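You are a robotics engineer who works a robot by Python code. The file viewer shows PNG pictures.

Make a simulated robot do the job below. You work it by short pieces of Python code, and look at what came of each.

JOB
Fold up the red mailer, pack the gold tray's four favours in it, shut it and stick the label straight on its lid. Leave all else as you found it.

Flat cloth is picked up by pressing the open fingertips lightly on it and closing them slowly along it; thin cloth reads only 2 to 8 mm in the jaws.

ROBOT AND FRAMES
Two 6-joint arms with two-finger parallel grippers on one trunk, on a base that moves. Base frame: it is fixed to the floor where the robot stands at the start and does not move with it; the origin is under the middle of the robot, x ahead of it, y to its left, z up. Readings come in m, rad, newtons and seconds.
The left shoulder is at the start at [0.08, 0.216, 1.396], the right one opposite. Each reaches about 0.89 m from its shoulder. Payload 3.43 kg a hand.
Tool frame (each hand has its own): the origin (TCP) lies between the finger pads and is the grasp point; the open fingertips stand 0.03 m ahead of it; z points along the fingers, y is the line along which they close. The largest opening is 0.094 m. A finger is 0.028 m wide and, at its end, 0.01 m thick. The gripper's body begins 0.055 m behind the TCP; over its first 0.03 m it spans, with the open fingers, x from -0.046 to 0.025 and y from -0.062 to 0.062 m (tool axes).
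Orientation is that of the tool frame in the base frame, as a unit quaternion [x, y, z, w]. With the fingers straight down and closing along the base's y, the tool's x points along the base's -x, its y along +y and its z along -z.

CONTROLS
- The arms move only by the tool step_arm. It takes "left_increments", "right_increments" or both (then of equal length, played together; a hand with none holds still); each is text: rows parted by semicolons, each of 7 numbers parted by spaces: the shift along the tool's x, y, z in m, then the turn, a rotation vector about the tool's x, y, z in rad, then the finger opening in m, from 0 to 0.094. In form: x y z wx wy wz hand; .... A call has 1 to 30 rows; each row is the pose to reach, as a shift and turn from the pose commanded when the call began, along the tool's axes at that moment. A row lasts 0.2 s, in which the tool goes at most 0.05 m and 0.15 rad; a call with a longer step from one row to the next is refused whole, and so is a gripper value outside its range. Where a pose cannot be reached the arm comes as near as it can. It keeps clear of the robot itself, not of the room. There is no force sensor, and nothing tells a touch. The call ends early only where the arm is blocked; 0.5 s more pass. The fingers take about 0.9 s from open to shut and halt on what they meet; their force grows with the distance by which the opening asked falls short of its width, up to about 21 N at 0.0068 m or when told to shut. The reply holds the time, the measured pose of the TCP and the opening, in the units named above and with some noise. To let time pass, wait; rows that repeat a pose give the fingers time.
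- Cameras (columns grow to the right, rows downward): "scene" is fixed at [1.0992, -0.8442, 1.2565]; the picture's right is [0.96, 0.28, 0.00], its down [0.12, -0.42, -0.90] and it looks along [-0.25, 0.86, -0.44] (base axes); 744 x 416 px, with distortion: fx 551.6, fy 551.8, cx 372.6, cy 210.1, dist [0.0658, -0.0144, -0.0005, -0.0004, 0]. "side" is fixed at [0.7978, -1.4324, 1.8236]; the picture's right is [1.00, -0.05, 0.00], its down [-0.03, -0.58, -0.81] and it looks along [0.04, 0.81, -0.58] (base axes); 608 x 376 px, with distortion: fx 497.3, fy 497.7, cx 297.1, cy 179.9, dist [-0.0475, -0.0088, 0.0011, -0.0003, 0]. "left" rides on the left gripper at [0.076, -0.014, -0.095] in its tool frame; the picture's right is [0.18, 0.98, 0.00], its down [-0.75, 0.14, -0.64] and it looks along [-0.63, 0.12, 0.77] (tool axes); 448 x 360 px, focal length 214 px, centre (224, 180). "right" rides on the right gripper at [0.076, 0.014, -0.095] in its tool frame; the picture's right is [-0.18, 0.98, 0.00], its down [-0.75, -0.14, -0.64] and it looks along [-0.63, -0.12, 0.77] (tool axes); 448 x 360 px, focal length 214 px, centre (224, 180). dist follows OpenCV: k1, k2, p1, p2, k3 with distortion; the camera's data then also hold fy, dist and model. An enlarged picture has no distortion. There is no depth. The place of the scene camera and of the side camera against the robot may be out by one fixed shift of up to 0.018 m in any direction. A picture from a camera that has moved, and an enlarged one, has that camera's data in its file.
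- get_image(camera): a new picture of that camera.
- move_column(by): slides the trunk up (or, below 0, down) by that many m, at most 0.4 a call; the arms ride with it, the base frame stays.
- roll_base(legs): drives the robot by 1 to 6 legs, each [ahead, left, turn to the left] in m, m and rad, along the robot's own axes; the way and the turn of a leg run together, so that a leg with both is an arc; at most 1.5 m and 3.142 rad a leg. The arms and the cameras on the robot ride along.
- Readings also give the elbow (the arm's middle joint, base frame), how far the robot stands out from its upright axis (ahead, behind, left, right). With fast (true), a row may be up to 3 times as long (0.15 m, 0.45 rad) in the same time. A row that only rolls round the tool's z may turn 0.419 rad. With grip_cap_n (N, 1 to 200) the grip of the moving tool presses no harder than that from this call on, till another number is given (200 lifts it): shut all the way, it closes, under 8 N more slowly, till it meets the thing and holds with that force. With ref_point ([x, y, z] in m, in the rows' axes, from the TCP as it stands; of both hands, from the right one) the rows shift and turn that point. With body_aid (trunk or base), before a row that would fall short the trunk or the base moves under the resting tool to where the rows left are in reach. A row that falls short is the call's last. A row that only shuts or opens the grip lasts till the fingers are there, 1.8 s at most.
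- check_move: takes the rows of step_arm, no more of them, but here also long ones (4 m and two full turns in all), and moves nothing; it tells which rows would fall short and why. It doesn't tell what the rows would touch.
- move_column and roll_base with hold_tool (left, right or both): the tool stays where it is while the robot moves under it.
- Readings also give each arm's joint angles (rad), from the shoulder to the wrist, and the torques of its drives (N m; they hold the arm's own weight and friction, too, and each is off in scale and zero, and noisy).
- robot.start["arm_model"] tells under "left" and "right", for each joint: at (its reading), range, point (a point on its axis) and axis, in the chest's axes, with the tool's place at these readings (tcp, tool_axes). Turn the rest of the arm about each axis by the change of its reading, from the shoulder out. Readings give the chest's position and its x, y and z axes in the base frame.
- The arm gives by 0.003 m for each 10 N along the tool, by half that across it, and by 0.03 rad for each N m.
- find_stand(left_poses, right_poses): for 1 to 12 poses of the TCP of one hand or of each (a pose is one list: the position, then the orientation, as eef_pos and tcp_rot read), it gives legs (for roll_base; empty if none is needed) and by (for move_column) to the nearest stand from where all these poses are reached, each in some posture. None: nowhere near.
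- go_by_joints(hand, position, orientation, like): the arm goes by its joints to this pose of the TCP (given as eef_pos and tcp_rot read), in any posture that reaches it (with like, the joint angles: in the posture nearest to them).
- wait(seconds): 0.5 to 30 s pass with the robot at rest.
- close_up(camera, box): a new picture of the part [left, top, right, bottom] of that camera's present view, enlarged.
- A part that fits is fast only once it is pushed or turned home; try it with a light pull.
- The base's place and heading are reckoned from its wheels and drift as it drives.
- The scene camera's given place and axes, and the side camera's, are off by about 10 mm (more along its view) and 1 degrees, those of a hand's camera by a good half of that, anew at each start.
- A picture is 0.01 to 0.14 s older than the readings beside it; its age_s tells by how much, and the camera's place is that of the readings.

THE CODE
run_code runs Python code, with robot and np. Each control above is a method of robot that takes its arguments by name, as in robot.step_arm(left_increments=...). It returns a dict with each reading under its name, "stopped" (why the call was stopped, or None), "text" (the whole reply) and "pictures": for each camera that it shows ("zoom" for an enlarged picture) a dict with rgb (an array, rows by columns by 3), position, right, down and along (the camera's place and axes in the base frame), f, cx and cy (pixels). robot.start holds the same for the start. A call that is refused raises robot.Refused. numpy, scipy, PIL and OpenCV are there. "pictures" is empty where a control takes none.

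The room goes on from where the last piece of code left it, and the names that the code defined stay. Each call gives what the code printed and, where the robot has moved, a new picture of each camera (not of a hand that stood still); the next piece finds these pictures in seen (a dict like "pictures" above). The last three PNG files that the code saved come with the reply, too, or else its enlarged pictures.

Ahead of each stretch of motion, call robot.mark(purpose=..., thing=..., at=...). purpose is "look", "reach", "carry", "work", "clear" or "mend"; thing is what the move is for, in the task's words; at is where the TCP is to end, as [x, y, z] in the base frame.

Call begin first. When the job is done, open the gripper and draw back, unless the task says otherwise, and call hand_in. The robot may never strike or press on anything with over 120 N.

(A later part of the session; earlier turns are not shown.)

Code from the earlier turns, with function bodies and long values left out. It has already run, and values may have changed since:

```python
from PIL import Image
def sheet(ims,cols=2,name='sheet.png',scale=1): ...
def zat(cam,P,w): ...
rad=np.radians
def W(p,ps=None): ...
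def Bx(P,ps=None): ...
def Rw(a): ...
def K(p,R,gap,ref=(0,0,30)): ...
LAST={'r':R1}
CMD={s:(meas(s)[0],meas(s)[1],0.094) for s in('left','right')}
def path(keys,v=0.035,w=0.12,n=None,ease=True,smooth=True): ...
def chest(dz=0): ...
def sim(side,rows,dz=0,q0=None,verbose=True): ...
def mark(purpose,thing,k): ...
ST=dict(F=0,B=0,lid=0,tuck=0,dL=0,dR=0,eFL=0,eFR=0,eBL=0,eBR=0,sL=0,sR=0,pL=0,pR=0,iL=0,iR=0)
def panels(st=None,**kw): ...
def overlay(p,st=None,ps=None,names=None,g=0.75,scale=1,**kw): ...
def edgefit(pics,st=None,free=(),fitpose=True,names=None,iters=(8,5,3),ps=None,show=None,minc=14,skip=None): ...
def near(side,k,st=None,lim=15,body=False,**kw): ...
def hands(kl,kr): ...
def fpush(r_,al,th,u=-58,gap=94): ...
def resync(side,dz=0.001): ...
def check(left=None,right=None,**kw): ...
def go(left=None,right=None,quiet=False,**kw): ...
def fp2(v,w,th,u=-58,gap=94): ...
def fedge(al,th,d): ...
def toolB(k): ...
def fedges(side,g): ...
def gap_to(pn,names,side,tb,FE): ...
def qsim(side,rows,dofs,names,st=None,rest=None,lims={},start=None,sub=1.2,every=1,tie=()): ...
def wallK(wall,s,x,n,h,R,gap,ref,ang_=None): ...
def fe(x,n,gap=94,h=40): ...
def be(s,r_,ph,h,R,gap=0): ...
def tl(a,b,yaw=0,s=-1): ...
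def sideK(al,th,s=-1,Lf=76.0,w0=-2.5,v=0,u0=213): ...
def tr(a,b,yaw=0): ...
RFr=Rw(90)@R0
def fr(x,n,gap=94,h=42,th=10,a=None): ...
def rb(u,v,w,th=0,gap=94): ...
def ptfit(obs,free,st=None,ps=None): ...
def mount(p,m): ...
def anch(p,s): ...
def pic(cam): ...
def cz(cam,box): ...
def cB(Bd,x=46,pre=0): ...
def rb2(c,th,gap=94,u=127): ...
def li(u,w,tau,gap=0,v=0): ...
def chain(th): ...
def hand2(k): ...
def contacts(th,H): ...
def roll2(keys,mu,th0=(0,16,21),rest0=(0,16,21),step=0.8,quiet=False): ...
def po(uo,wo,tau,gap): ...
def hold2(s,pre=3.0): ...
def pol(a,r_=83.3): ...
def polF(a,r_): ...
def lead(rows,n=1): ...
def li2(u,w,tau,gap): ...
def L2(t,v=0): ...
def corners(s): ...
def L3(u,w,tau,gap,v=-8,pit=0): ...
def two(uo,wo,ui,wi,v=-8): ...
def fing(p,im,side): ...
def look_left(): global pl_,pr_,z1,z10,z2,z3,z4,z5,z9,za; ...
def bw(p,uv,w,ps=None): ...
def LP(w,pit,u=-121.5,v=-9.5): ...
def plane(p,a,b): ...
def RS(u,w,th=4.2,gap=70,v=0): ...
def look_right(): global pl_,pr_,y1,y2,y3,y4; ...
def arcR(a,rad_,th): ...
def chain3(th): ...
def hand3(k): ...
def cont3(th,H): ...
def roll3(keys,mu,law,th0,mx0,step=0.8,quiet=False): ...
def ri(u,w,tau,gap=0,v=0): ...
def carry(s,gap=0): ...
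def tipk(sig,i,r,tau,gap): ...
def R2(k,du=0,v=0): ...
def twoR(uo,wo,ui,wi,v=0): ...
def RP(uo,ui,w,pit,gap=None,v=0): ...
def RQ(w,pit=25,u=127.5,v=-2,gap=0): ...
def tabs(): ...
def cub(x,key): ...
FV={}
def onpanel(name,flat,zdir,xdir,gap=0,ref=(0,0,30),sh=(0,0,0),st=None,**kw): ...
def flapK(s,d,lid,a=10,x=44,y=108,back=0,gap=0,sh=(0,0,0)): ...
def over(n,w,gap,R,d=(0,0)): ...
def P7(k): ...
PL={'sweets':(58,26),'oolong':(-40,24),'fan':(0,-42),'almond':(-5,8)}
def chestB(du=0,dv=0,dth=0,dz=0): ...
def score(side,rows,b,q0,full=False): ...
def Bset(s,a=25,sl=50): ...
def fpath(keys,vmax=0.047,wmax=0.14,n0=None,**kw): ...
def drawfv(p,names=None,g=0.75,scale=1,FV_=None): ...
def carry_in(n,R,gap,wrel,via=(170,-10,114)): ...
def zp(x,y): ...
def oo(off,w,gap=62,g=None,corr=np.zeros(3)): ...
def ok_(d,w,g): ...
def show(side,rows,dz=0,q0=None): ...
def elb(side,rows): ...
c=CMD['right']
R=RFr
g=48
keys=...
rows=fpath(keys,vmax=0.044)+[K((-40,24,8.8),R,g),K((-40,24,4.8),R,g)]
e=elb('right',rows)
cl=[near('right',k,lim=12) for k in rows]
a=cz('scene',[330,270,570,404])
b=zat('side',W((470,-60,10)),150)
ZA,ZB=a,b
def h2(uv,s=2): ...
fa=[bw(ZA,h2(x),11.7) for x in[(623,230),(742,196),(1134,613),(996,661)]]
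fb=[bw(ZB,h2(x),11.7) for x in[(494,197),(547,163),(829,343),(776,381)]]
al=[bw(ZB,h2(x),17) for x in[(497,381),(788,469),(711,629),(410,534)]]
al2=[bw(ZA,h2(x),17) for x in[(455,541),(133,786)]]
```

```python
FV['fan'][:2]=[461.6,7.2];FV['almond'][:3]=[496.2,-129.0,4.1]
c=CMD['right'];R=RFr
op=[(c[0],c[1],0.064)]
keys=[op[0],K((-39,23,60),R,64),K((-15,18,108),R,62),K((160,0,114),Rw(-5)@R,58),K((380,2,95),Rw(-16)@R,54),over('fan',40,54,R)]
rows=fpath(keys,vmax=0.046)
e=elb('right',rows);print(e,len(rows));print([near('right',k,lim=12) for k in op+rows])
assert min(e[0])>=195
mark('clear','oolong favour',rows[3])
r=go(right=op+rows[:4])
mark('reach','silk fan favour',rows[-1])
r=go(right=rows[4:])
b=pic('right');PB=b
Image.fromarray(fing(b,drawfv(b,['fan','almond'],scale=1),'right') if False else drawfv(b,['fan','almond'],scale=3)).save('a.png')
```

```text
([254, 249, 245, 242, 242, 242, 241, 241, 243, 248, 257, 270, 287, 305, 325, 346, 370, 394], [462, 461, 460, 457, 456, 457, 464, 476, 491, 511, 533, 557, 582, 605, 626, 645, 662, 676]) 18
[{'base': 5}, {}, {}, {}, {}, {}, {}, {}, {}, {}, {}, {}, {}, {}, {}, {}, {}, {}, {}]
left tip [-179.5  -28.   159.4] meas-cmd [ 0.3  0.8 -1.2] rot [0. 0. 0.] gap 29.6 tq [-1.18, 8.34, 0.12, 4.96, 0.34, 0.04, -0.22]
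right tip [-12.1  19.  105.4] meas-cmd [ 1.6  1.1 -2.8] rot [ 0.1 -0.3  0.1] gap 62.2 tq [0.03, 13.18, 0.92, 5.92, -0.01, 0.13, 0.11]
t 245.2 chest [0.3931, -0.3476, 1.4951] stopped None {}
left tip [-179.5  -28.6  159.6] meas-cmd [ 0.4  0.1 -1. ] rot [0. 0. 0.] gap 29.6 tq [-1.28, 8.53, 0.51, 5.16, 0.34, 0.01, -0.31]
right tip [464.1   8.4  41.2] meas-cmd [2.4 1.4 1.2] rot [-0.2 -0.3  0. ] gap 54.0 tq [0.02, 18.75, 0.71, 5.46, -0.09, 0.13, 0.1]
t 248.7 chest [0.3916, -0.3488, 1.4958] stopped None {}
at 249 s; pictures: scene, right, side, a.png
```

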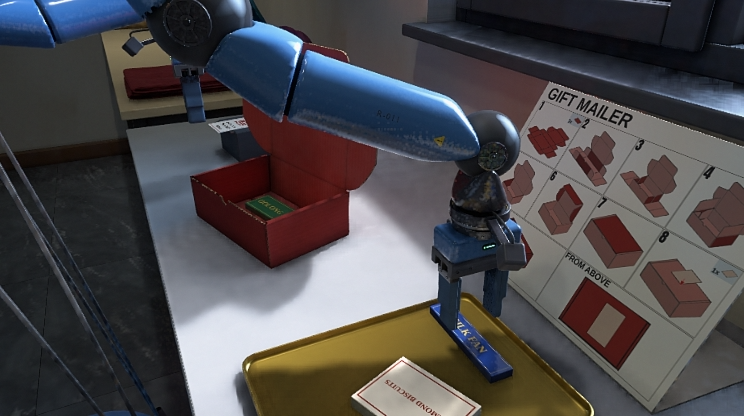

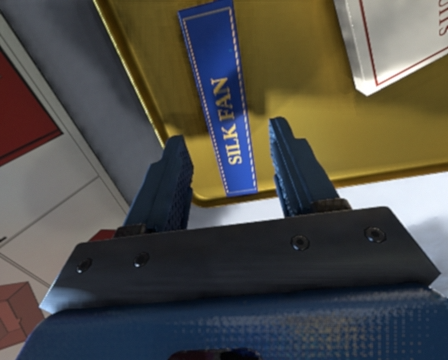

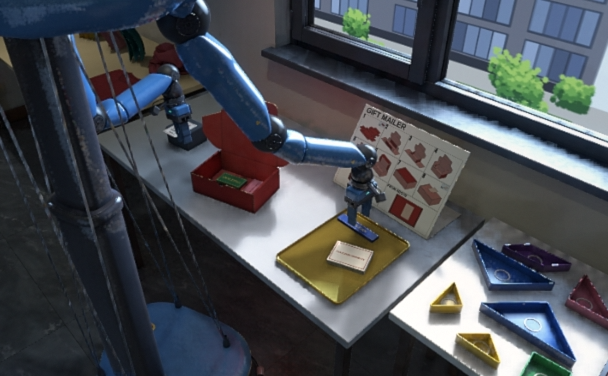

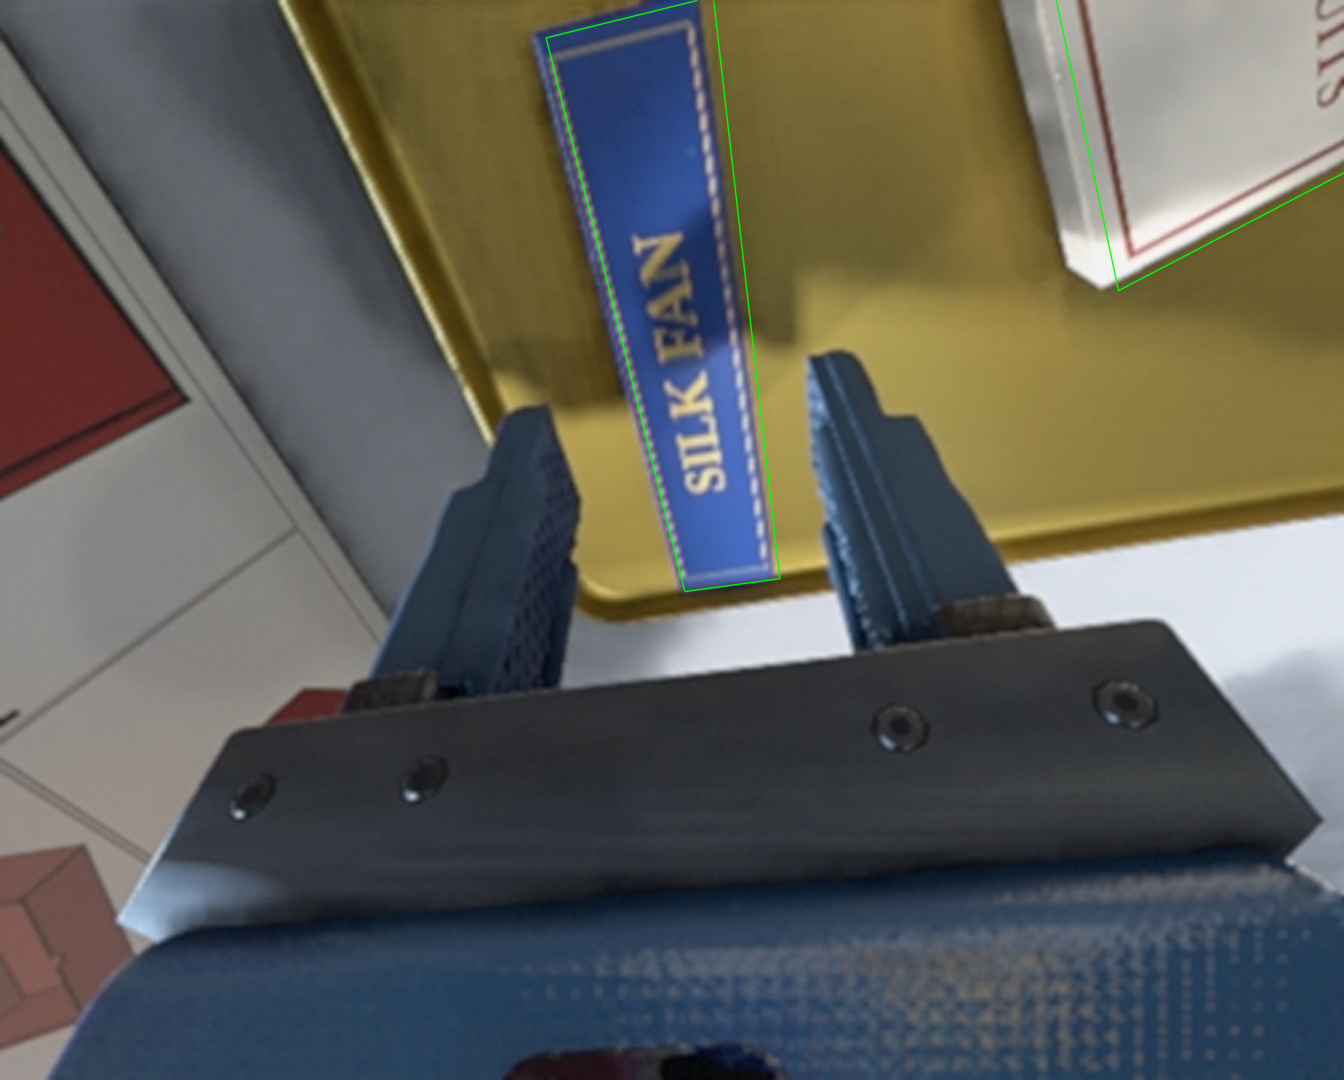

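```python
f=[bw(PB,h2(x,3),11.7)[0] for x in[(534,36),(700,0),(775,577),(680,590)]];print(np.array(f),np.mean(f,0))
rim=[bw(PB,h2(x,3),5)[0] for x in[(330,30),(420,220),(505,400)]];print(np.array(rim))
print(bw(PB,h2((1100,289),3),17))
x=FV['fan'];Rr=Rw(x[2])
print([(Rr.T@(np.array(p)-[x[0],x[1],0]))[:2].round(1) for p in f+rim])
```

```text
[[538.5  -0.   11.7]
 [527.7 -29.7  11.7]
 [387.1  17.2  11.7]
 [397.4  47.3  11.7]] [462.675   8.7    11.7  ]
[[559.3  35.2   5. ]
 [525.2  44.3   5. ]
 [479.6  56.6   5. ]]
[[438.3 -85.1  17. ]]
[array([75.1, 18. ]), array([ 74.5, -13.6]), array([-73.7, -14.6]), array([-73.7,  17.2]), array([83.4, 58. ]), array([48.2, 55.6]), array([ 1.1, 52.6])]
at 249 s; pictures: none, as the robot has not moved
```

```python
FV['fan'][:2]=[462.4,8.6]
R=RFr
rows=[over('fan',22,52,R),over('fan',9,50,R),over('fan',4,50,R),over('fan',2.8,50,R),over('fan',2.8,26,R)]
mark('reach','silk fan favour',rows[-1])
r=go(right=rows)
PL['fan']=(0,-39)
rows=carry_in('fan',R,26,4.0,via=(170,-25,114))
print(elb('right',rows)[0]);print([near('right',k,lim=12) for k in rows]);print(near('right',K((0,-39,4),R,41),lim=15),[hands(CMD['left'],k) for k in rows[-6:]])
b=pic('right');Image.fromarray(drawfv(b,['fan'],scale=2)).save('a.png')
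```

```text
left tip [-179.1  -28.3  159.5] meas-cmd [ 0.8  0.5 -1.1] rot [0. 0. 0.] gap 29.6 tq [-1.18, 8.02, 0.46, 5.28, 0.28, 0.02, -0.28]
right tip [464.2   8.5   4.4] meas-cmd [1.8 0.1 1.6] rot [-0.2 -0.1 -0.1] gap 31.1 tq [-0.11, 20.14, 0.79, 4.77, -0.06, 0.07, 0.11]
t 251.3 chest [0.3929, -0.3489, 1.4957] stopped None {}
[406, 390, 365, 333, 300, 276, 257, 244, 236, 232, 231, 232, 232, 231, 230, 230, 231, 232, 232, 233]
[{}, {}, {}, {}, {}, {}, {}, {}, {}, {}, {}, {}, {}, {}, {}, {}, {}, {}, {'base': 8}, {'base': 4}]
{'base': 4, 'F': 7} [104, 105, 104, 104, 104, 104]
at 251 s; pictures: scene, right, side, a.png
```

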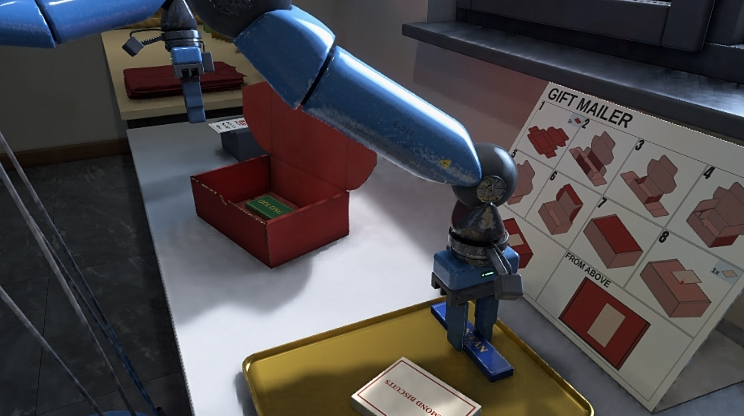

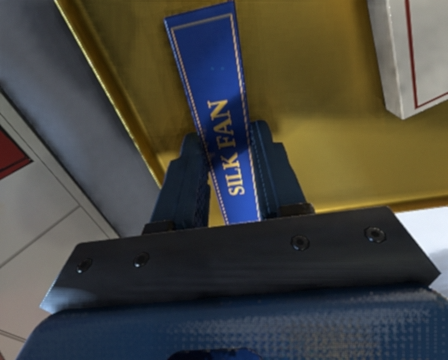

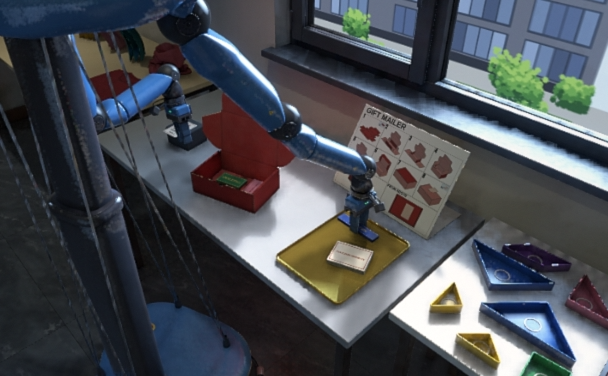

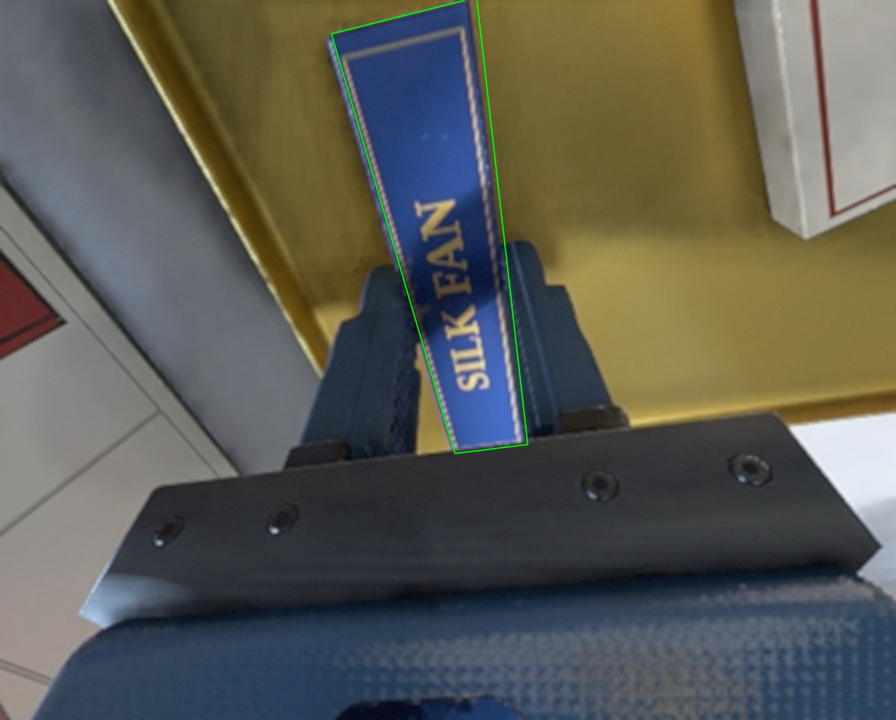

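```python
rows=carry_in('fan',R,26,5.5,via=(170,-25,114))
mark('carry','silk fan favour',rows[-1])
r=go(right=rows)
b=pic('right');Image.fromarray(overlay(b,names=['base'],scale=2,g=0.6)).save('a.png')
```

```text
left tip [-179.2  -28.3  159.5] meas-cmd [ 0.7  0.4 -1.1] rot [0. 0. 0.] gap 29.6 tq [-1.37, 8.4, 0.06, 5.21, 0.23, 0.03, -0.29]
right tip [  3.4 -37.7   4.2] meas-cmd [ 3.2  1.2 -1.3] rot [ 0.1 -0.3 -0.1] gap 31.1 tq [0.22, 11.56, 0.81, 5.22, -0.01, 0.13, 0.07]
t 255.7 chest [0.3929, -0.3489, 1.4957] stopped None {}
at 256 s; pictures: scene, right, side, a.png
```

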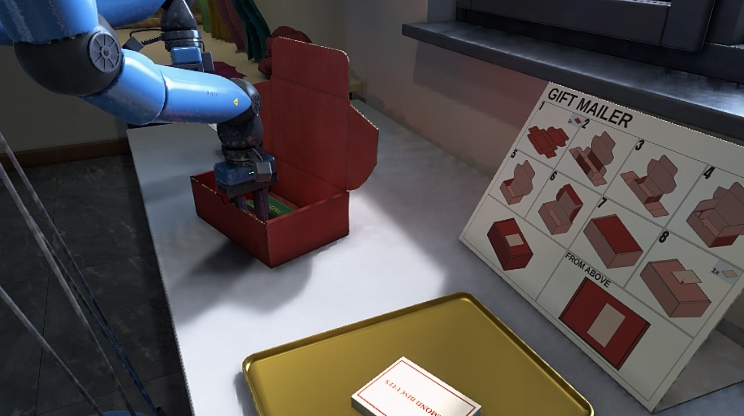

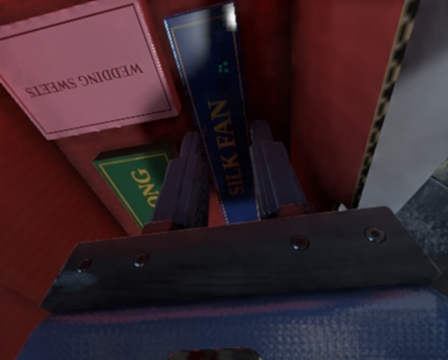

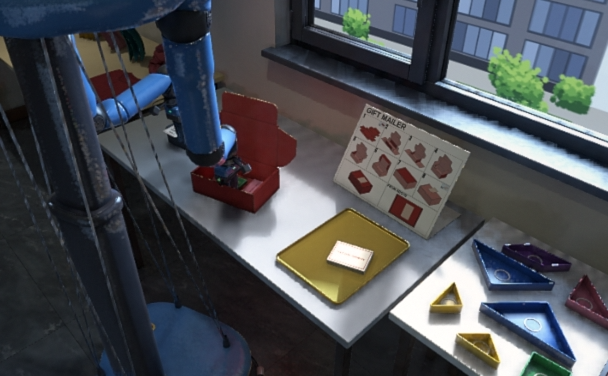

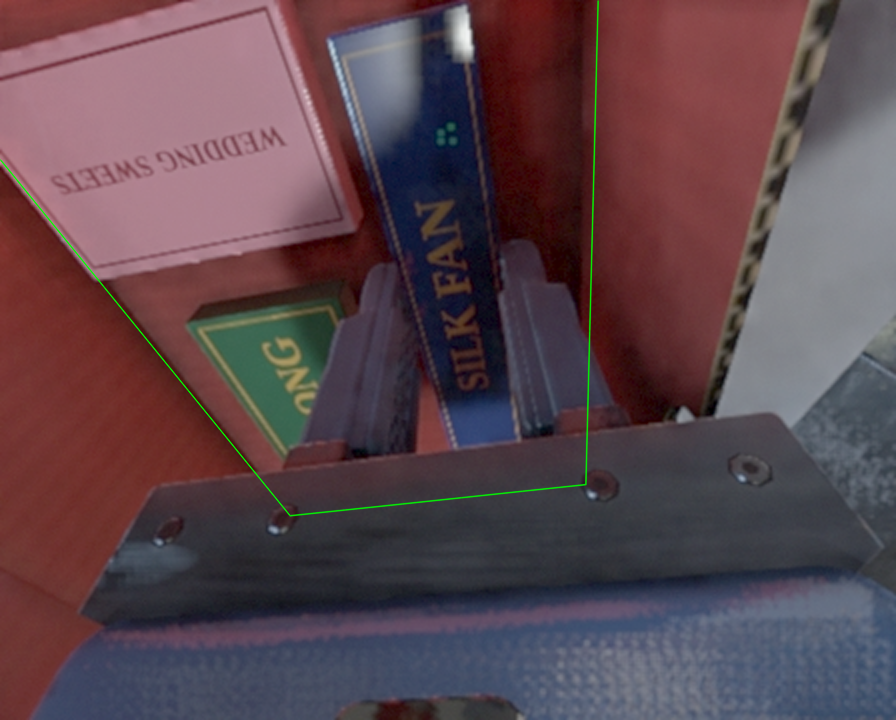

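```python
FV['almond'][:3]=[497.0,-127.3,4.1]
c=CMD['right']
op=[(c[0],c[1],0.039)]
keys=[op[0],K((0,-38,60),R,39),K((22,-37,108),R,42),K((180,-35,114),Rw(1)@R,70),K((400,-85,92),Rw(3.5)@R,94),over('almond',34,94,R)]
rows=fpath(keys,vmax=0.046)
e=elb('right',rows);print(e,len(rows));print([near('right',k,lim=12) for k in op+rows])
assert min(e[0])>=195
mark('clear','silk fan favour',rows[3])
r=go(right=op+rows[:4])
mark('reach','almond biscuits favour',rows[-1])
r=go(right=rows[4:])
b=pic('right');PB=b
Image.fromarray(drawfv(b,['almond'],scale=3)).save('a.png')
```

```text
([231, 230, 230, 231, 231, 230, 229, 227, 226, 228, 233, 241, 253, 267, 281, 297, 314, 330], [403, 403, 404, 408, 415, 428, 445, 463, 480, 498, 518, 537, 556, 574, 590, 604, 617, 627]) 18
[{'base': 5, 'F': 8}, {'F': 10}, {'F': 11}, {}, {}, {}, {}, {}, {}, {}, {}, {}, {}, {}, {}, {}, {}, {}, {}]
left tip [-179.4  -28.1  159.4] meas-cmd [ 0.4  0.6 -1.2] rot [0. 0. 0.] gap 29.6 tq [-1.54, 8.03, 0.11, 4.99, 0.3, 0.03, -0.24]
right tip [ 25.1 -38.2 108. ] meas-cmd [-0.1 -1.4 -0.4] rot [ 0.1 -0.3 -0.1] gap 43.1 tq [-0.16, 9.72, 0.91, 5.74, -0.14, 0.01, 0.16]
t 257.8 chest [0.3926, -0.3484, 1.4957] stopped None {}
left tip [-179.   -28.2  159.5] meas-cmd [ 0.9  0.5 -1.1] rot [0. 0. 0.] gap 29.6 tq [-1.4, 8.42, 0.29, 5.15, 0.29, 0.07, -0.23]
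right tip [ 498.6 -127.4   34.9] meas-cmd [ 1.7 -0.1  0.9] rot [-0.   0.1  0.1] gap 93.9 tq [-0.34, 13.81, 0.87, 5.83, -0.13, 0.1, 0.15]
t 261.2 chest [0.3931, -0.3489, 1.4957] stopped None {}
at 261 s; pictures: scene, right, side, a.png
```

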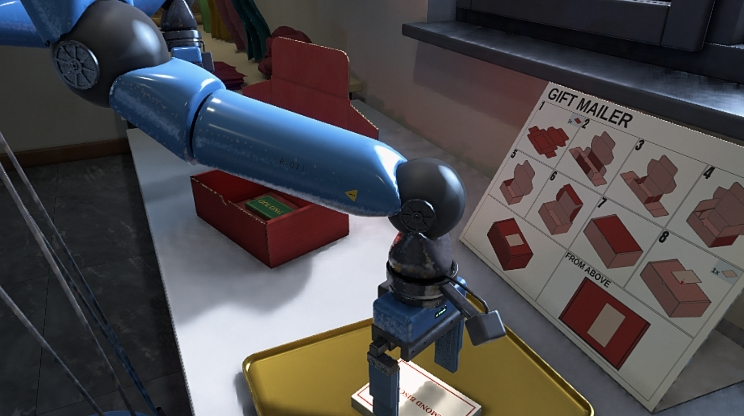

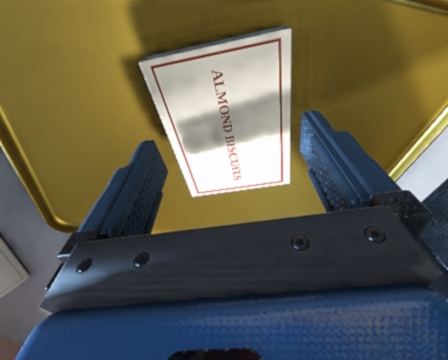

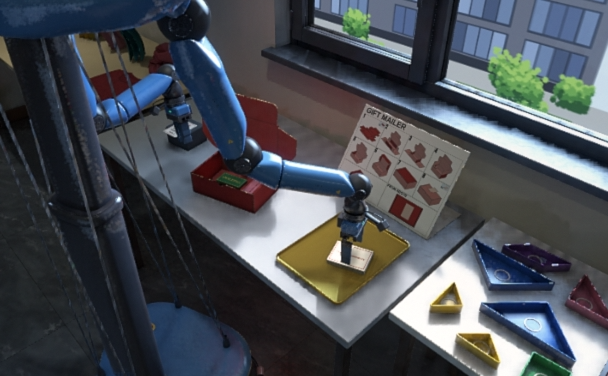

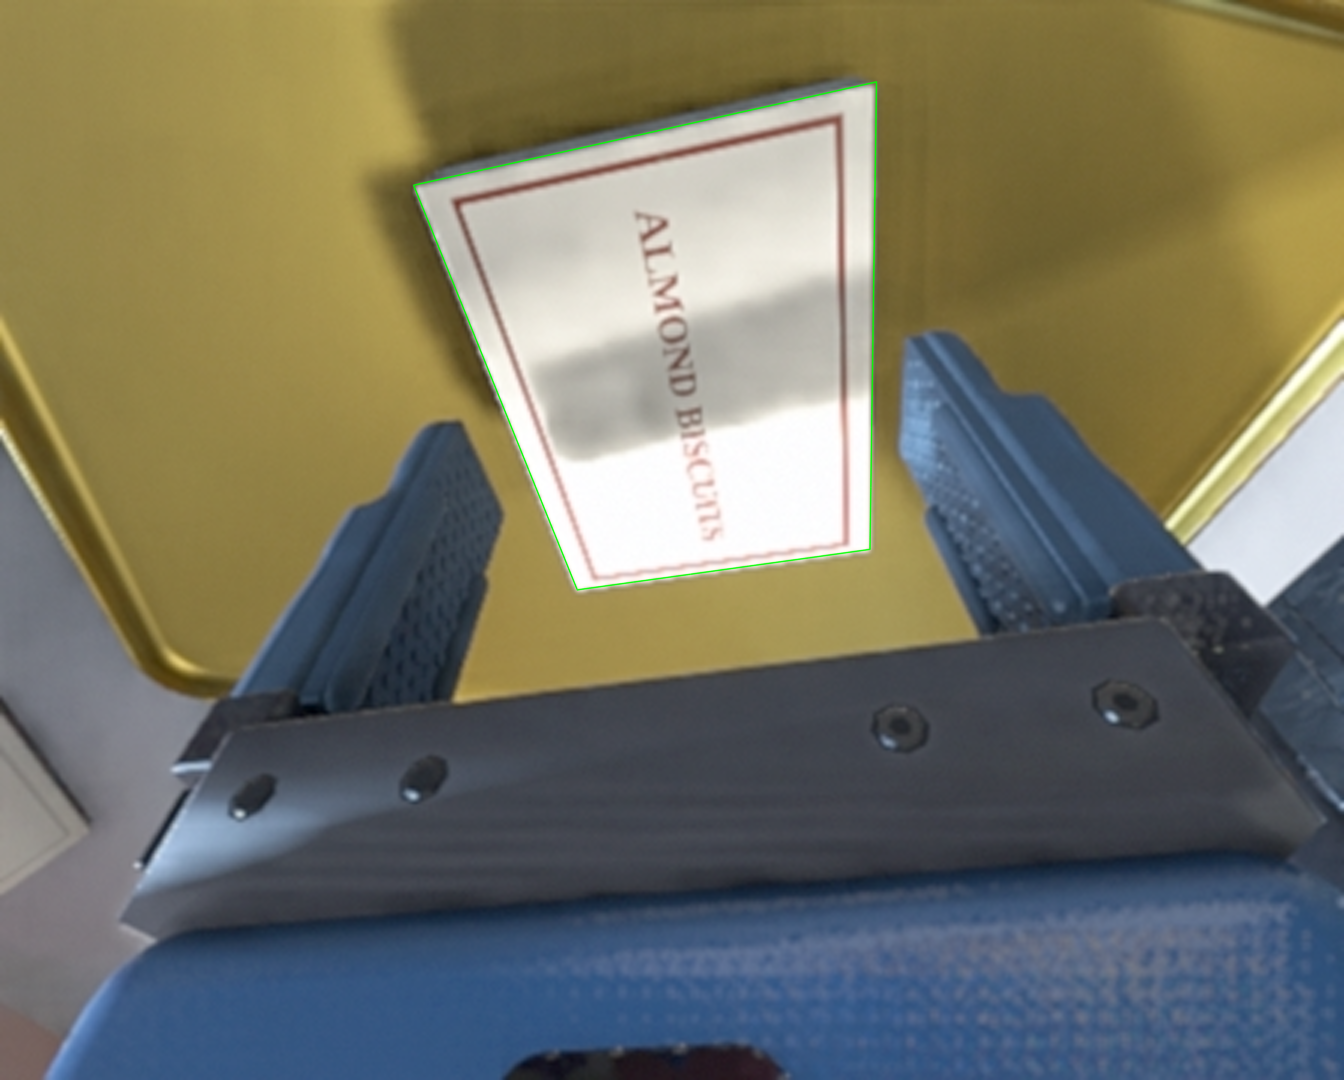

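```python
rows=[over('almond',w,94,R) for w in(24,17,11,6,3.2)]+[over('almond',3.2,83,R)]
mark('reach','almond biscuits favour',rows[-1])
r=go(right=rows)
b=pic('right');Image.fromarray(drawfv(b,['almond'],scale=2)).save('a.png')
for v in(0,4,8): print(v,near('right',K((-5,v,17),R,94),lim=25))
```

```text
left tip [-179.1  -28.3  159.5] meas-cmd [ 0.8  0.5 -1.1] rot [0. 0. 0.] gap 29.6 tq [-1.28, 8.44, 0.6, 5.27, 0.26, 0.0, -0.19]
right tip [ 498.9 -127.6    3.2] meas-cmd [ 1.8 -0.3  0. ] rot [ 0.2 -0.2 -0. ] gap 88.4 tq [-0.08, 13.64, 0.92, 5.25, -0.04, 0.07, 0.09]
t 263.5 chest [0.3929, -0.3489, 1.4957] stopped None {}
0 {'base': 17, 'F': 20, 'B': 24}
4 {'base': 17, 'F': 24, 'B': 20, 'lid': 23}
8 {'base': 17, 'B': 16, 'lid': 19}
at 263 s; pictures: scene, right, side, a.png
```

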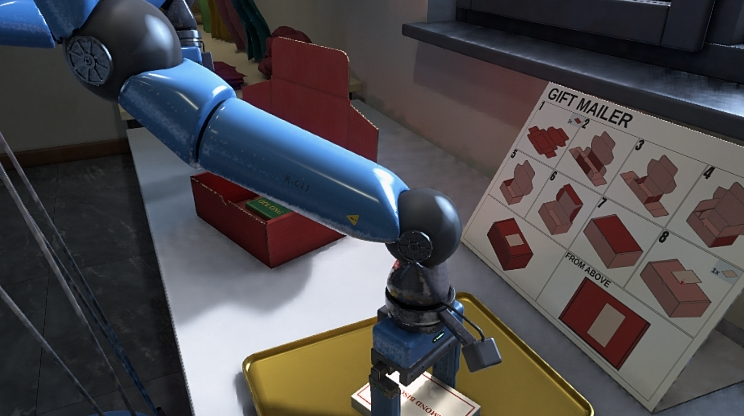

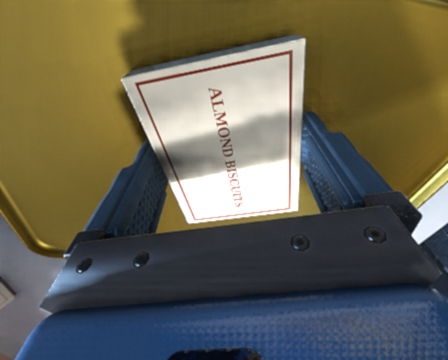

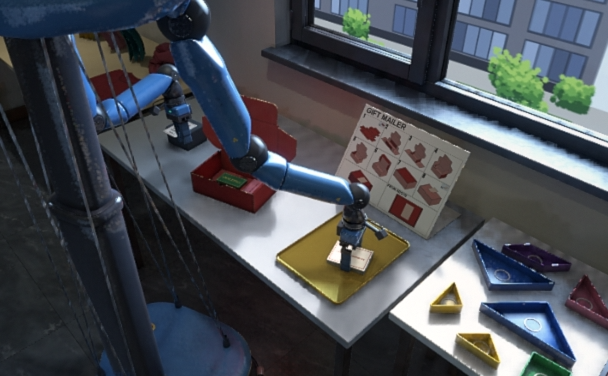

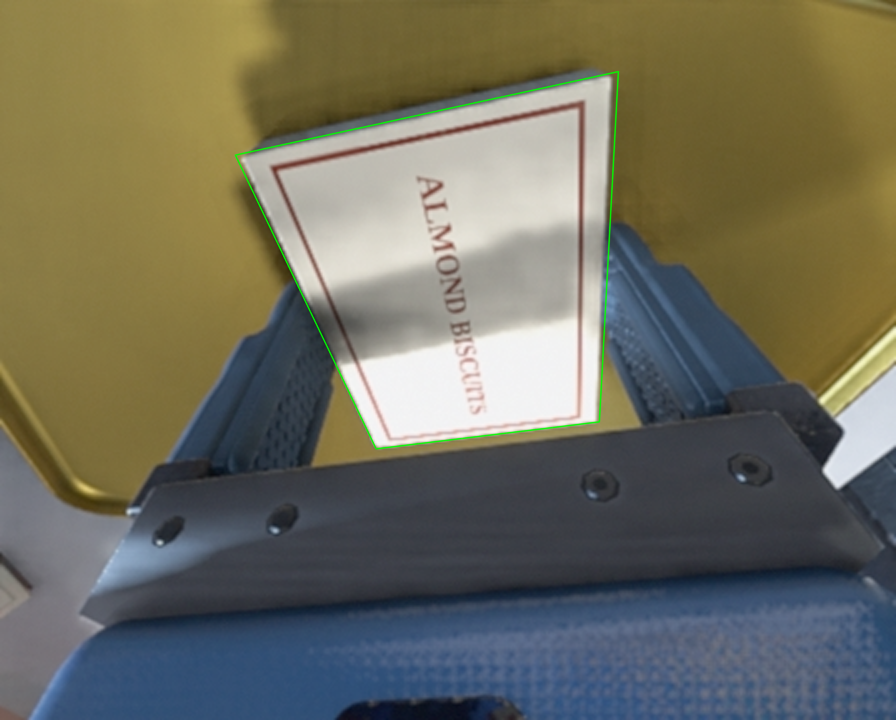

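```python
PL['almond']=(-7,2)
c=CMD['right'];g=83
keys=[c,(c[0]+[0,0,0.035],c[1],c[2]),K((400,-70,95),Rw(3)@R,g),K((180,-10,116),Rw(1)@R,g),K((15,1,114),R,g),K((-5,2,90),R,g),K((-7,2,28),R,g)]
rows=fpath(keys,vmax=0.044)+[K((-7,2,20),R,g),K((-7,2,15.8),R,g)]
e=elb('right',rows);print(e[0],[near('right',(k[0],k[1],0.089),lim=12) for k in rows],[hands(CMD['left'],k) for k in rows[-6:]])
assert min(e[0])>=195
mark('carry','almond biscuits favour',rows[-1])
r=go(right=rows)
b=pic('right');Image.fromarray(overlay(b,names=['base'],scale=2,g=0.6)).save('a.png')
```

```text
[332, 323, 309, 292, 278, 266, 256, 248, 242, 239, 239, 239, 239, 239, 238, 238, 239, 240, 243, 245, 245] [{}, {}, {}, {}, {}, {}, {}, {}, {}, {}, {}, {}, {}, {}, {}, {}, {}, {}, {}, {}, {}] [102, 98, 97, 97, 97, 97]
left tip [-179.1  -28.3  159.5] meas-cmd [ 0.8  0.5 -1.1] rot [0. 0. 0.] gap 29.6 tq [-1.27, 8.43, 0.07, 5.08, 0.29, -0.01, -0.26]
right tip [-4.6  1.6 15.7] meas-cmd [ 2.2 -0.4 -0.1] rot [-0.  -0.3 -0.2] gap 88.4 tq [0.28, 12.89, 0.91, 5.81, 0.03, 0.13, 0.08]
t 268.0 chest [0.3929, -0.3489, 1.4957] stopped None {}
at 268 s; pictures: scene, right, side, a.png
```

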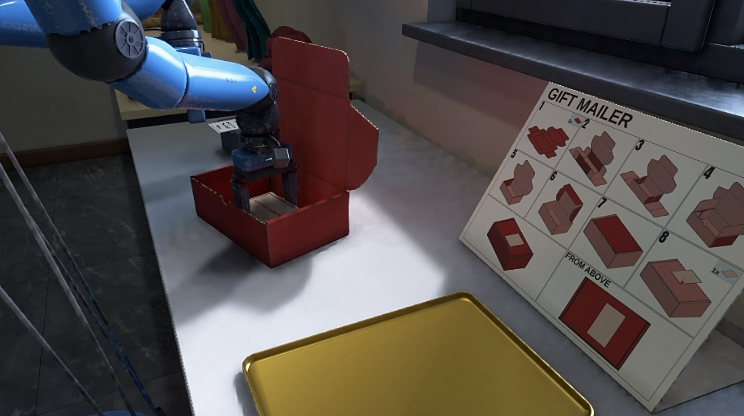

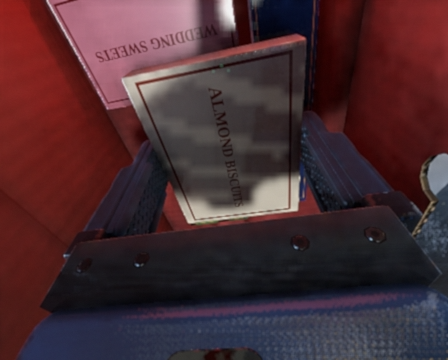

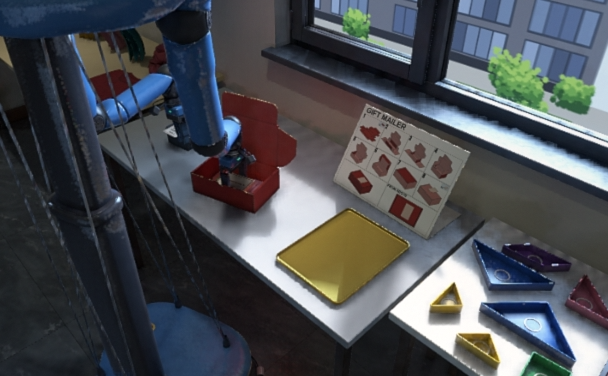

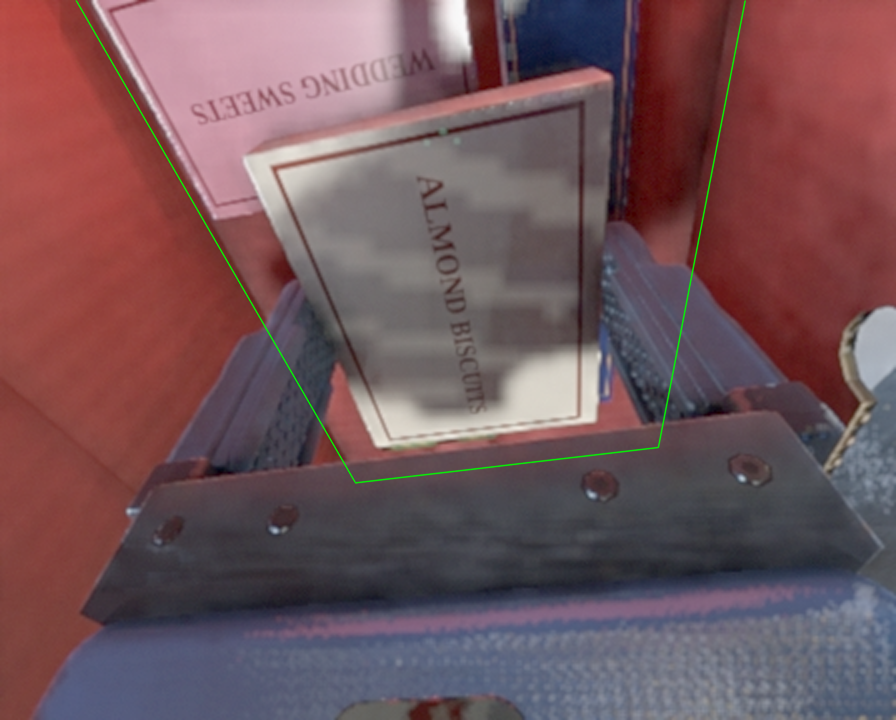

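```python
P=panels()
for n in('lid','tuck','dL','dR','F'): print(n,P[n][2][:,:2].round(1).tolist())
print([Bx(np.array([*p,0.835])).round(0) for p in[(0.3585,0.2984),(0.4309,0.3884),(0.4889,0.3365)]])
```

```text
lid [[-117.2, 162.6], [117.2, 162.6], [117.2, 321.9], [-117.2, 321.9]]
tuck [[-112.5, 321.9], [112.5, 321.9], [112.5, 377.0], [107.0, 390.0], [94.0, 395.6], [-94.0, 395.6], [-107.0, 390.0], [-112.5, 377.0]]
dL [[-117.2, 165.5], [-129.0, 167.0], [-141.0, 172.0], [-153.0, 181.0], [-165.0, 194.0], [-177.0, 211.0], [-188.6, 232.2], [-188.6, 289.4], [-117.2, 315.0]]
dR [[117.2, 165.5], [129.0, 167.0], [141.0, 172.0], [153.0, 181.0], [165.0, 194.0], [177.0, 211.0], [188.6, 232.2], [188.6, 289.4], [117.2, 315.0]]
F [[-125.7, -82.1], [125.7, -82.1], [125.7, -162.8], [12.0, -162.8], [8.0, -155.0], [0.0, -152.5], [-8.0, -155.0], [-12.0, -162.8], [-125.7, -162.8]]
[array([-413.,   97.,   72.]), array([-398.,  212.,   72.]), array([-321.,  198.,   72.])]
at 268 s; pictures: none, as the robot has not moved
```

```python
pa=zat('scene',W((0,60,150)),330);pb=zat('side',W((0,60,150)),220)
ps_,st_=edgefit([pa,pb],ST,free=('dL','dR','lid','tuck','B'),names=['lid','tuck','dL','dR','F','sR','base'])
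sheet([overlay(pa,st_,ps_,names=['lid','tuck','dL','dR','F','sR']),overlay(pb,st_,ps_,names=['lid','tuck','dL','dR','F','sR'])],2,'s.png',scale=1.3)
for s,side in((1,'right'),(-1,'left')):
    for a in(22,26,30,35):
        ks=Bset(s,a);rows=[ks[0]]+fpath(ks)
        q0=LAST['r'][side+'_joint angles']
        o,Q=score(side,rows,(0,0,0,0),q0,True);print(side,a,o,Q[0].round(2),Q[-1].round(2))
```

```text
n [153, 323] med 0.56 shift [-0.3  0.1  0. ] yaw -0.01 {'dL': np.float64(69.1), 'dR': np.float64(0.7), 'lid': np.float64(1.0), 'tuck': np.float64(-0.6), 'B': np.float64(83.8)}
right 22 {'e': np.float64(0.0), 'm': np.float64(0.08), 'el': 226, 'wr': 284, 's6': np.float64(0.35), 'dq': np.float64(0.52)} [ 0.26  0.36  0.    1.41  0.38 -1.92 -1.65] [-0.32 -0.34  0.    1.32 -2.18 -0.48  2.43]
right 26 {'e': np.float64(0.0), 'm': np.float64(0.09), 'el': 226, 'wr': 280, 's6': np.float64(0.37), 'dq': np.float64(0.53)} [ 0.29  0.37  0.    1.38  0.45 -1.92 -1.67] [-0.34 -0.31  0.    1.24 -2.32 -0.59  2.57]
right 30 {'e': np.float64(0.0), 'm': np.float64(0.09), 'el': 226, 'wr': 277, 's6': np.float64(0.38), 'dq': np.float64(0.54)} [ 0.33  0.38  0.    1.34  0.51 -1.91 -1.69] [-0.35 -0.28  0.    1.14 -2.41 -0.7   2.68]
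right 35 {'e': np.float64(0.0), 'm': np.float64(0.1), 'el': 223, 'wr': 275, 's6': np.float64(0.4), 'dq': np.float64(0.53)} [ 0.37  0.39  0.    1.28  0.58 -1.91 -1.73] [-0.36 -0.22  0.    1.   -2.5  -0.85  2.78]
left 22 {'e': np.float64(0.0), 'm': np.float64(0.24), 'el': 227, 'wr': 246, 's6': np.float64(0.7), 'dq': np.float64(0.28)} [-0.09  0.24  0.    1.6   0.36 -1.76 -1.05] [-0.81 -0.15  0.    1.17 -1.75 -0.77  2.16]
left 26 {'e': np.float64(0.0), 'm': np.float64(0.28), 'el': 226, 'wr': 242, 's6': np.float64(0.72), 'dq': np.float64(0.28)} [-0.05  0.22  0.    1.61  0.42 -1.73 -1.08] [-0.82 -0.12  0.    1.08 -1.88 -0.84  2.29]
left 30 {'e': np.float64(0.0), 'm': np.float64(0.31), 'el': 226, 'wr': 239, 's6': np.float64(0.73), 'dq': np.float64(0.29)} [-0.01  0.2   0.    1.61  0.49 -1.7  -1.11] [-0.84 -0.08  0.    0.97 -1.98 -0.92  2.41]
left 35 {'e': np.float64(0.0), 'm': np.float64(0.35), 'el': 216, 'wr': 237, 's6': np.float64(0.75), 'dq': np.float64(0.3)} [ 0.03  0.17  0.    1.61  0.57 -1.66 -1.15] [-0.85 -0.01  0.    0.8  -2.1  -1.05  2.55]
at 268 s; pictures: s.png
```

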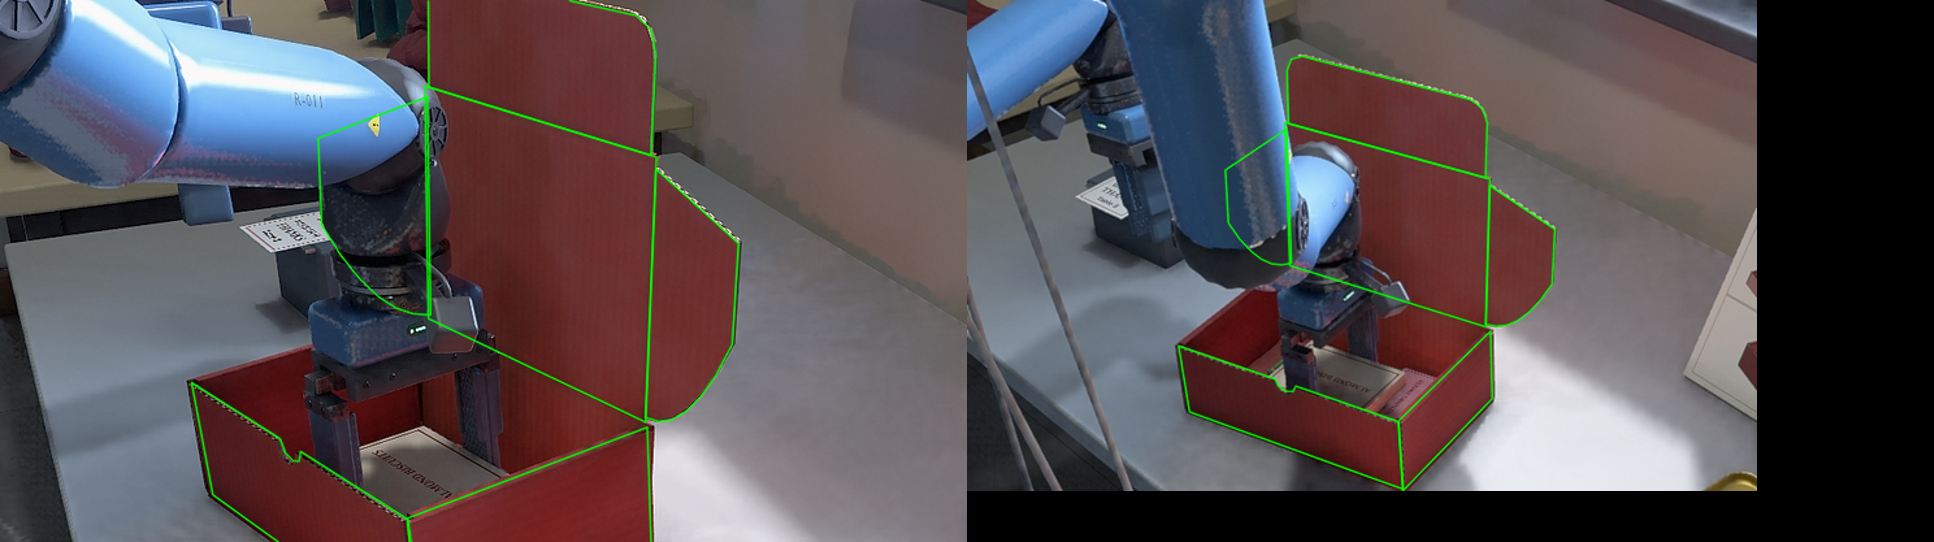

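```python
def tuckK(s,t,lid,ov=18,y=36,a=0,back=0,gap=0,sh=(0,0,0),**kw):
    return onpanel('tuck',(s*(112.5-ov),321.9+y,-1.5),(-s*np.cos(rad(a)),np.sin(rad(a)),0),(0,-1,0),gap,(0,0,30+back),sh,tuck=t,lid=lid,**kw)
Qend={}
for s,side in((1,'right'),(-1,'left')):
    ks=Bset(s,26);rows=[ks[0]]+fpath(ks);Qend[side]=score(side,rows,(0,0,0,0),LAST['r'][side+'_joint angles'],True)[1][-1]
for s,side in((1,'right'),(-1,'left')):
  for sl in(0,50,90):
    for a in(0,12):
        sh=(0,sl,0)
        ks=[tuckK(s,0,58,a=a,back=35,sh=sh),tuckK(s,0,58,a=a,sh=sh),tuckK(s,35,58,a=a,sh=sh),tuckK(s,70,58,a=a,sh=sh),tuckK(s,102,60,a=a,sh=sh),tuckK(s,100,74,a=a,sh=sh),tuckK(s,96,74,a=a,back=35,sh=sh)]
        rows=[ks[0]]+fpath(ks)
        for q0 in([0,0,0,1.5,1.5*s,-1.5,0],[0,0,0,1.5,-1.5*s,-1.5,0],[0,0,0,1.5,1.5*s,1.5,0]):
            o,Q=score(side,rows,(0,0,0,0),q0,True)
            if o['e']<0.02: print(side,sl,a,{k:float(v) for k,v in o.items()},Q[0].round(2),Q[-1].round(2))
print(Qend)
```

```text
left 0 0 {'e': 0.016, 'm': -0.13, 'el': 252.0, 'wr': 461.0, 's6': 1.63, 'dq': 0.33} [ 0.26  0.04  0.    1.06 -1.71  1.85  0.17] [ 0.26  0.36  0.    0.22 -1.84  1.69 -2.31]
left 0 0 {'e': 0.016, 'm': -0.13, 'el': 252.0, 'wr': 461.0, 's6': 1.63, 'dq': 0.33} [ 0.26  0.04  0.    1.06 -1.71  1.85  0.17] [ 0.26  0.36  0.    0.22 -1.84  1.69 -2.31]
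left 0 12 {'e': 0.0, 'm': 0.03, 'el': 281.0, 'wr': 474.0, 's6': 1.61, 'dq': 0.19} [ 0.2   0.31  0.    0.55 -1.76  1.97 -0.08] [ 0.23  0.19  0.    0.7  -1.94  1.7  -2.04]
left 50 12 {'e': 0.013, 'm': -0.13, 'el': 333.0, 'wr': 513.0, 's6': 1.52, 'dq': 0.25} [ 0.18  0.52  0.    0.22  1.35 -1.89  2.94] [ 0.19  0.48  0.    0.22  1.21 -1.59  0.93]
left 50 12 {'e': 0.013, 'm': -0.13, 'el': 333.0, 'wr': 513.0, 's6': 1.52, 'dq': 0.25} [ 0.18  0.52  0.    0.22 -1.79  1.89 -0.2 ] [ 0.19  0.48  0.    0.22 -1.93  1.59 -2.21]
{'right': array([-0.337 , -0.31  ,  0.    ,  1.2353, -2.3183, -0.5881,  2.5716]), 'left': array([-0.8247, -0.1175,  0.    ,  1.0764, -1.8763, -0.8412,  2.2906])}
at 268 s; pictures: none, as the robot has not moved
```

```python
def Tset(s,a,sl,l0=58):
    sh=(0,sl,0)
    return [tuckK(s,0,l0,a=a,back=35,sh=sh),tuckK(s,0,l0,a=a,sh=sh),tuckK(s,35,l0,a=a,sh=sh),tuckK(s,70,l0,a=a,sh=sh),tuckK(s,102,60,a=a,sh=sh),tuckK(s,100,74,a=a,sh=sh),tuckK(s,96,74,a=a,back=35,sh=sh)]
for s,side in((1,'right'),(-1,'left')):
  for sl in(0,50):
   for dz in(-0.06,-0.12,-0.2):
    for a in(0,-10,10):
        ks=Tset(s,a,sl);rows=[ks[0]]+path(ks,n=14)
        for q0 in([0,0,0,1.5,1.5*s,-1.5,0],[0,0,0,1.5,-1.5*s,-1.5,0]):
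            o,Q=score(side,rows,(0,0,0,dz),q0,True)
            if o['e']<0.002 and o['m']>0: print(side,sl,dz,a,{k:float(v) for k,v in o.items()},Q[0].round(2),Q[-1].round(2))
```

```text
left 0 -0.06 0 {'e': 0.0, 'm': 0.14, 'el': 234.0, 'wr': 462.0, 's6': 1.74, 'dq': 0.23} [ 0.26 -0.05  0.    1.37 -1.65  1.87  0.4 ] [ 0.26  0.12  0.    0.82 -1.76  1.82 -1.95]
left 0 -0.12 0 {'e': 0.0, 'm': 0.13, 'el': 226.0, 'wr': 462.0, 's6': 1.76, 'dq': 0.22} [ 0.26 -0.09  0.    1.61 -1.59  1.88  0.6 ] [ 0.26 -0.01  0.    1.21 -1.69  1.86 -1.69]
left 0 -0.12 -10 {'e': 0.0, 'm': 0.12, 'el': 210.0, 'wr': 428.0, 's6': 1.62, 'dq': 0.23} [ 0.28 -0.2   0.    1.81 -1.67  1.77  0.66] [ 0.26  0.04  0.    0.99 -1.56  1.88 -1.82]
left 0 -0.2 0 {'e': 0.0, 'm': 0.13, 'el': 223.0, 'wr': 462.0, 's6': 1.77, 'dq': 0.21} [ 0.26 -0.1   0.    1.87 -1.51  1.87  0.87] [ 0.26 -0.09  0.    1.57 -1.6   1.88 -1.4 ]
left 50 -0.06 0 {'e': 0.0, 'm': 0.14, 'el': 263.0, 'wr': 502.0, 's6': 1.7, 'dq': 0.25} [ 0.22  0.09  0.    1.21 -1.64  1.83  0.38] [ 0.22  0.34  0.    0.49 -1.76  1.77 -2.06]
left 50 -0.12 0 {'e': 0.0, 'm': 0.17, 'el': 251.0, 'wr': 502.0, 's6': 1.73, 'dq': 0.22} [ 0.22  0.04  0.    1.47 -1.59  1.84  0.59] [ 0.22  0.14  0.    1.03 -1.68  1.82 -1.71]
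left 50 -0.2 0 {'e': 0.0, 'm': 0.17, 'el': 247.0, 'wr': 502.0, 's6': 1.74, 'dq': 0.22} [ 0.22  0.03  0.    1.73 -1.52  1.83  0.85] [ 0.22  0.04  0.    1.42 -1.6   1.84 -1.41]
at 268 s; pictures: none, as the robot has not moved
```

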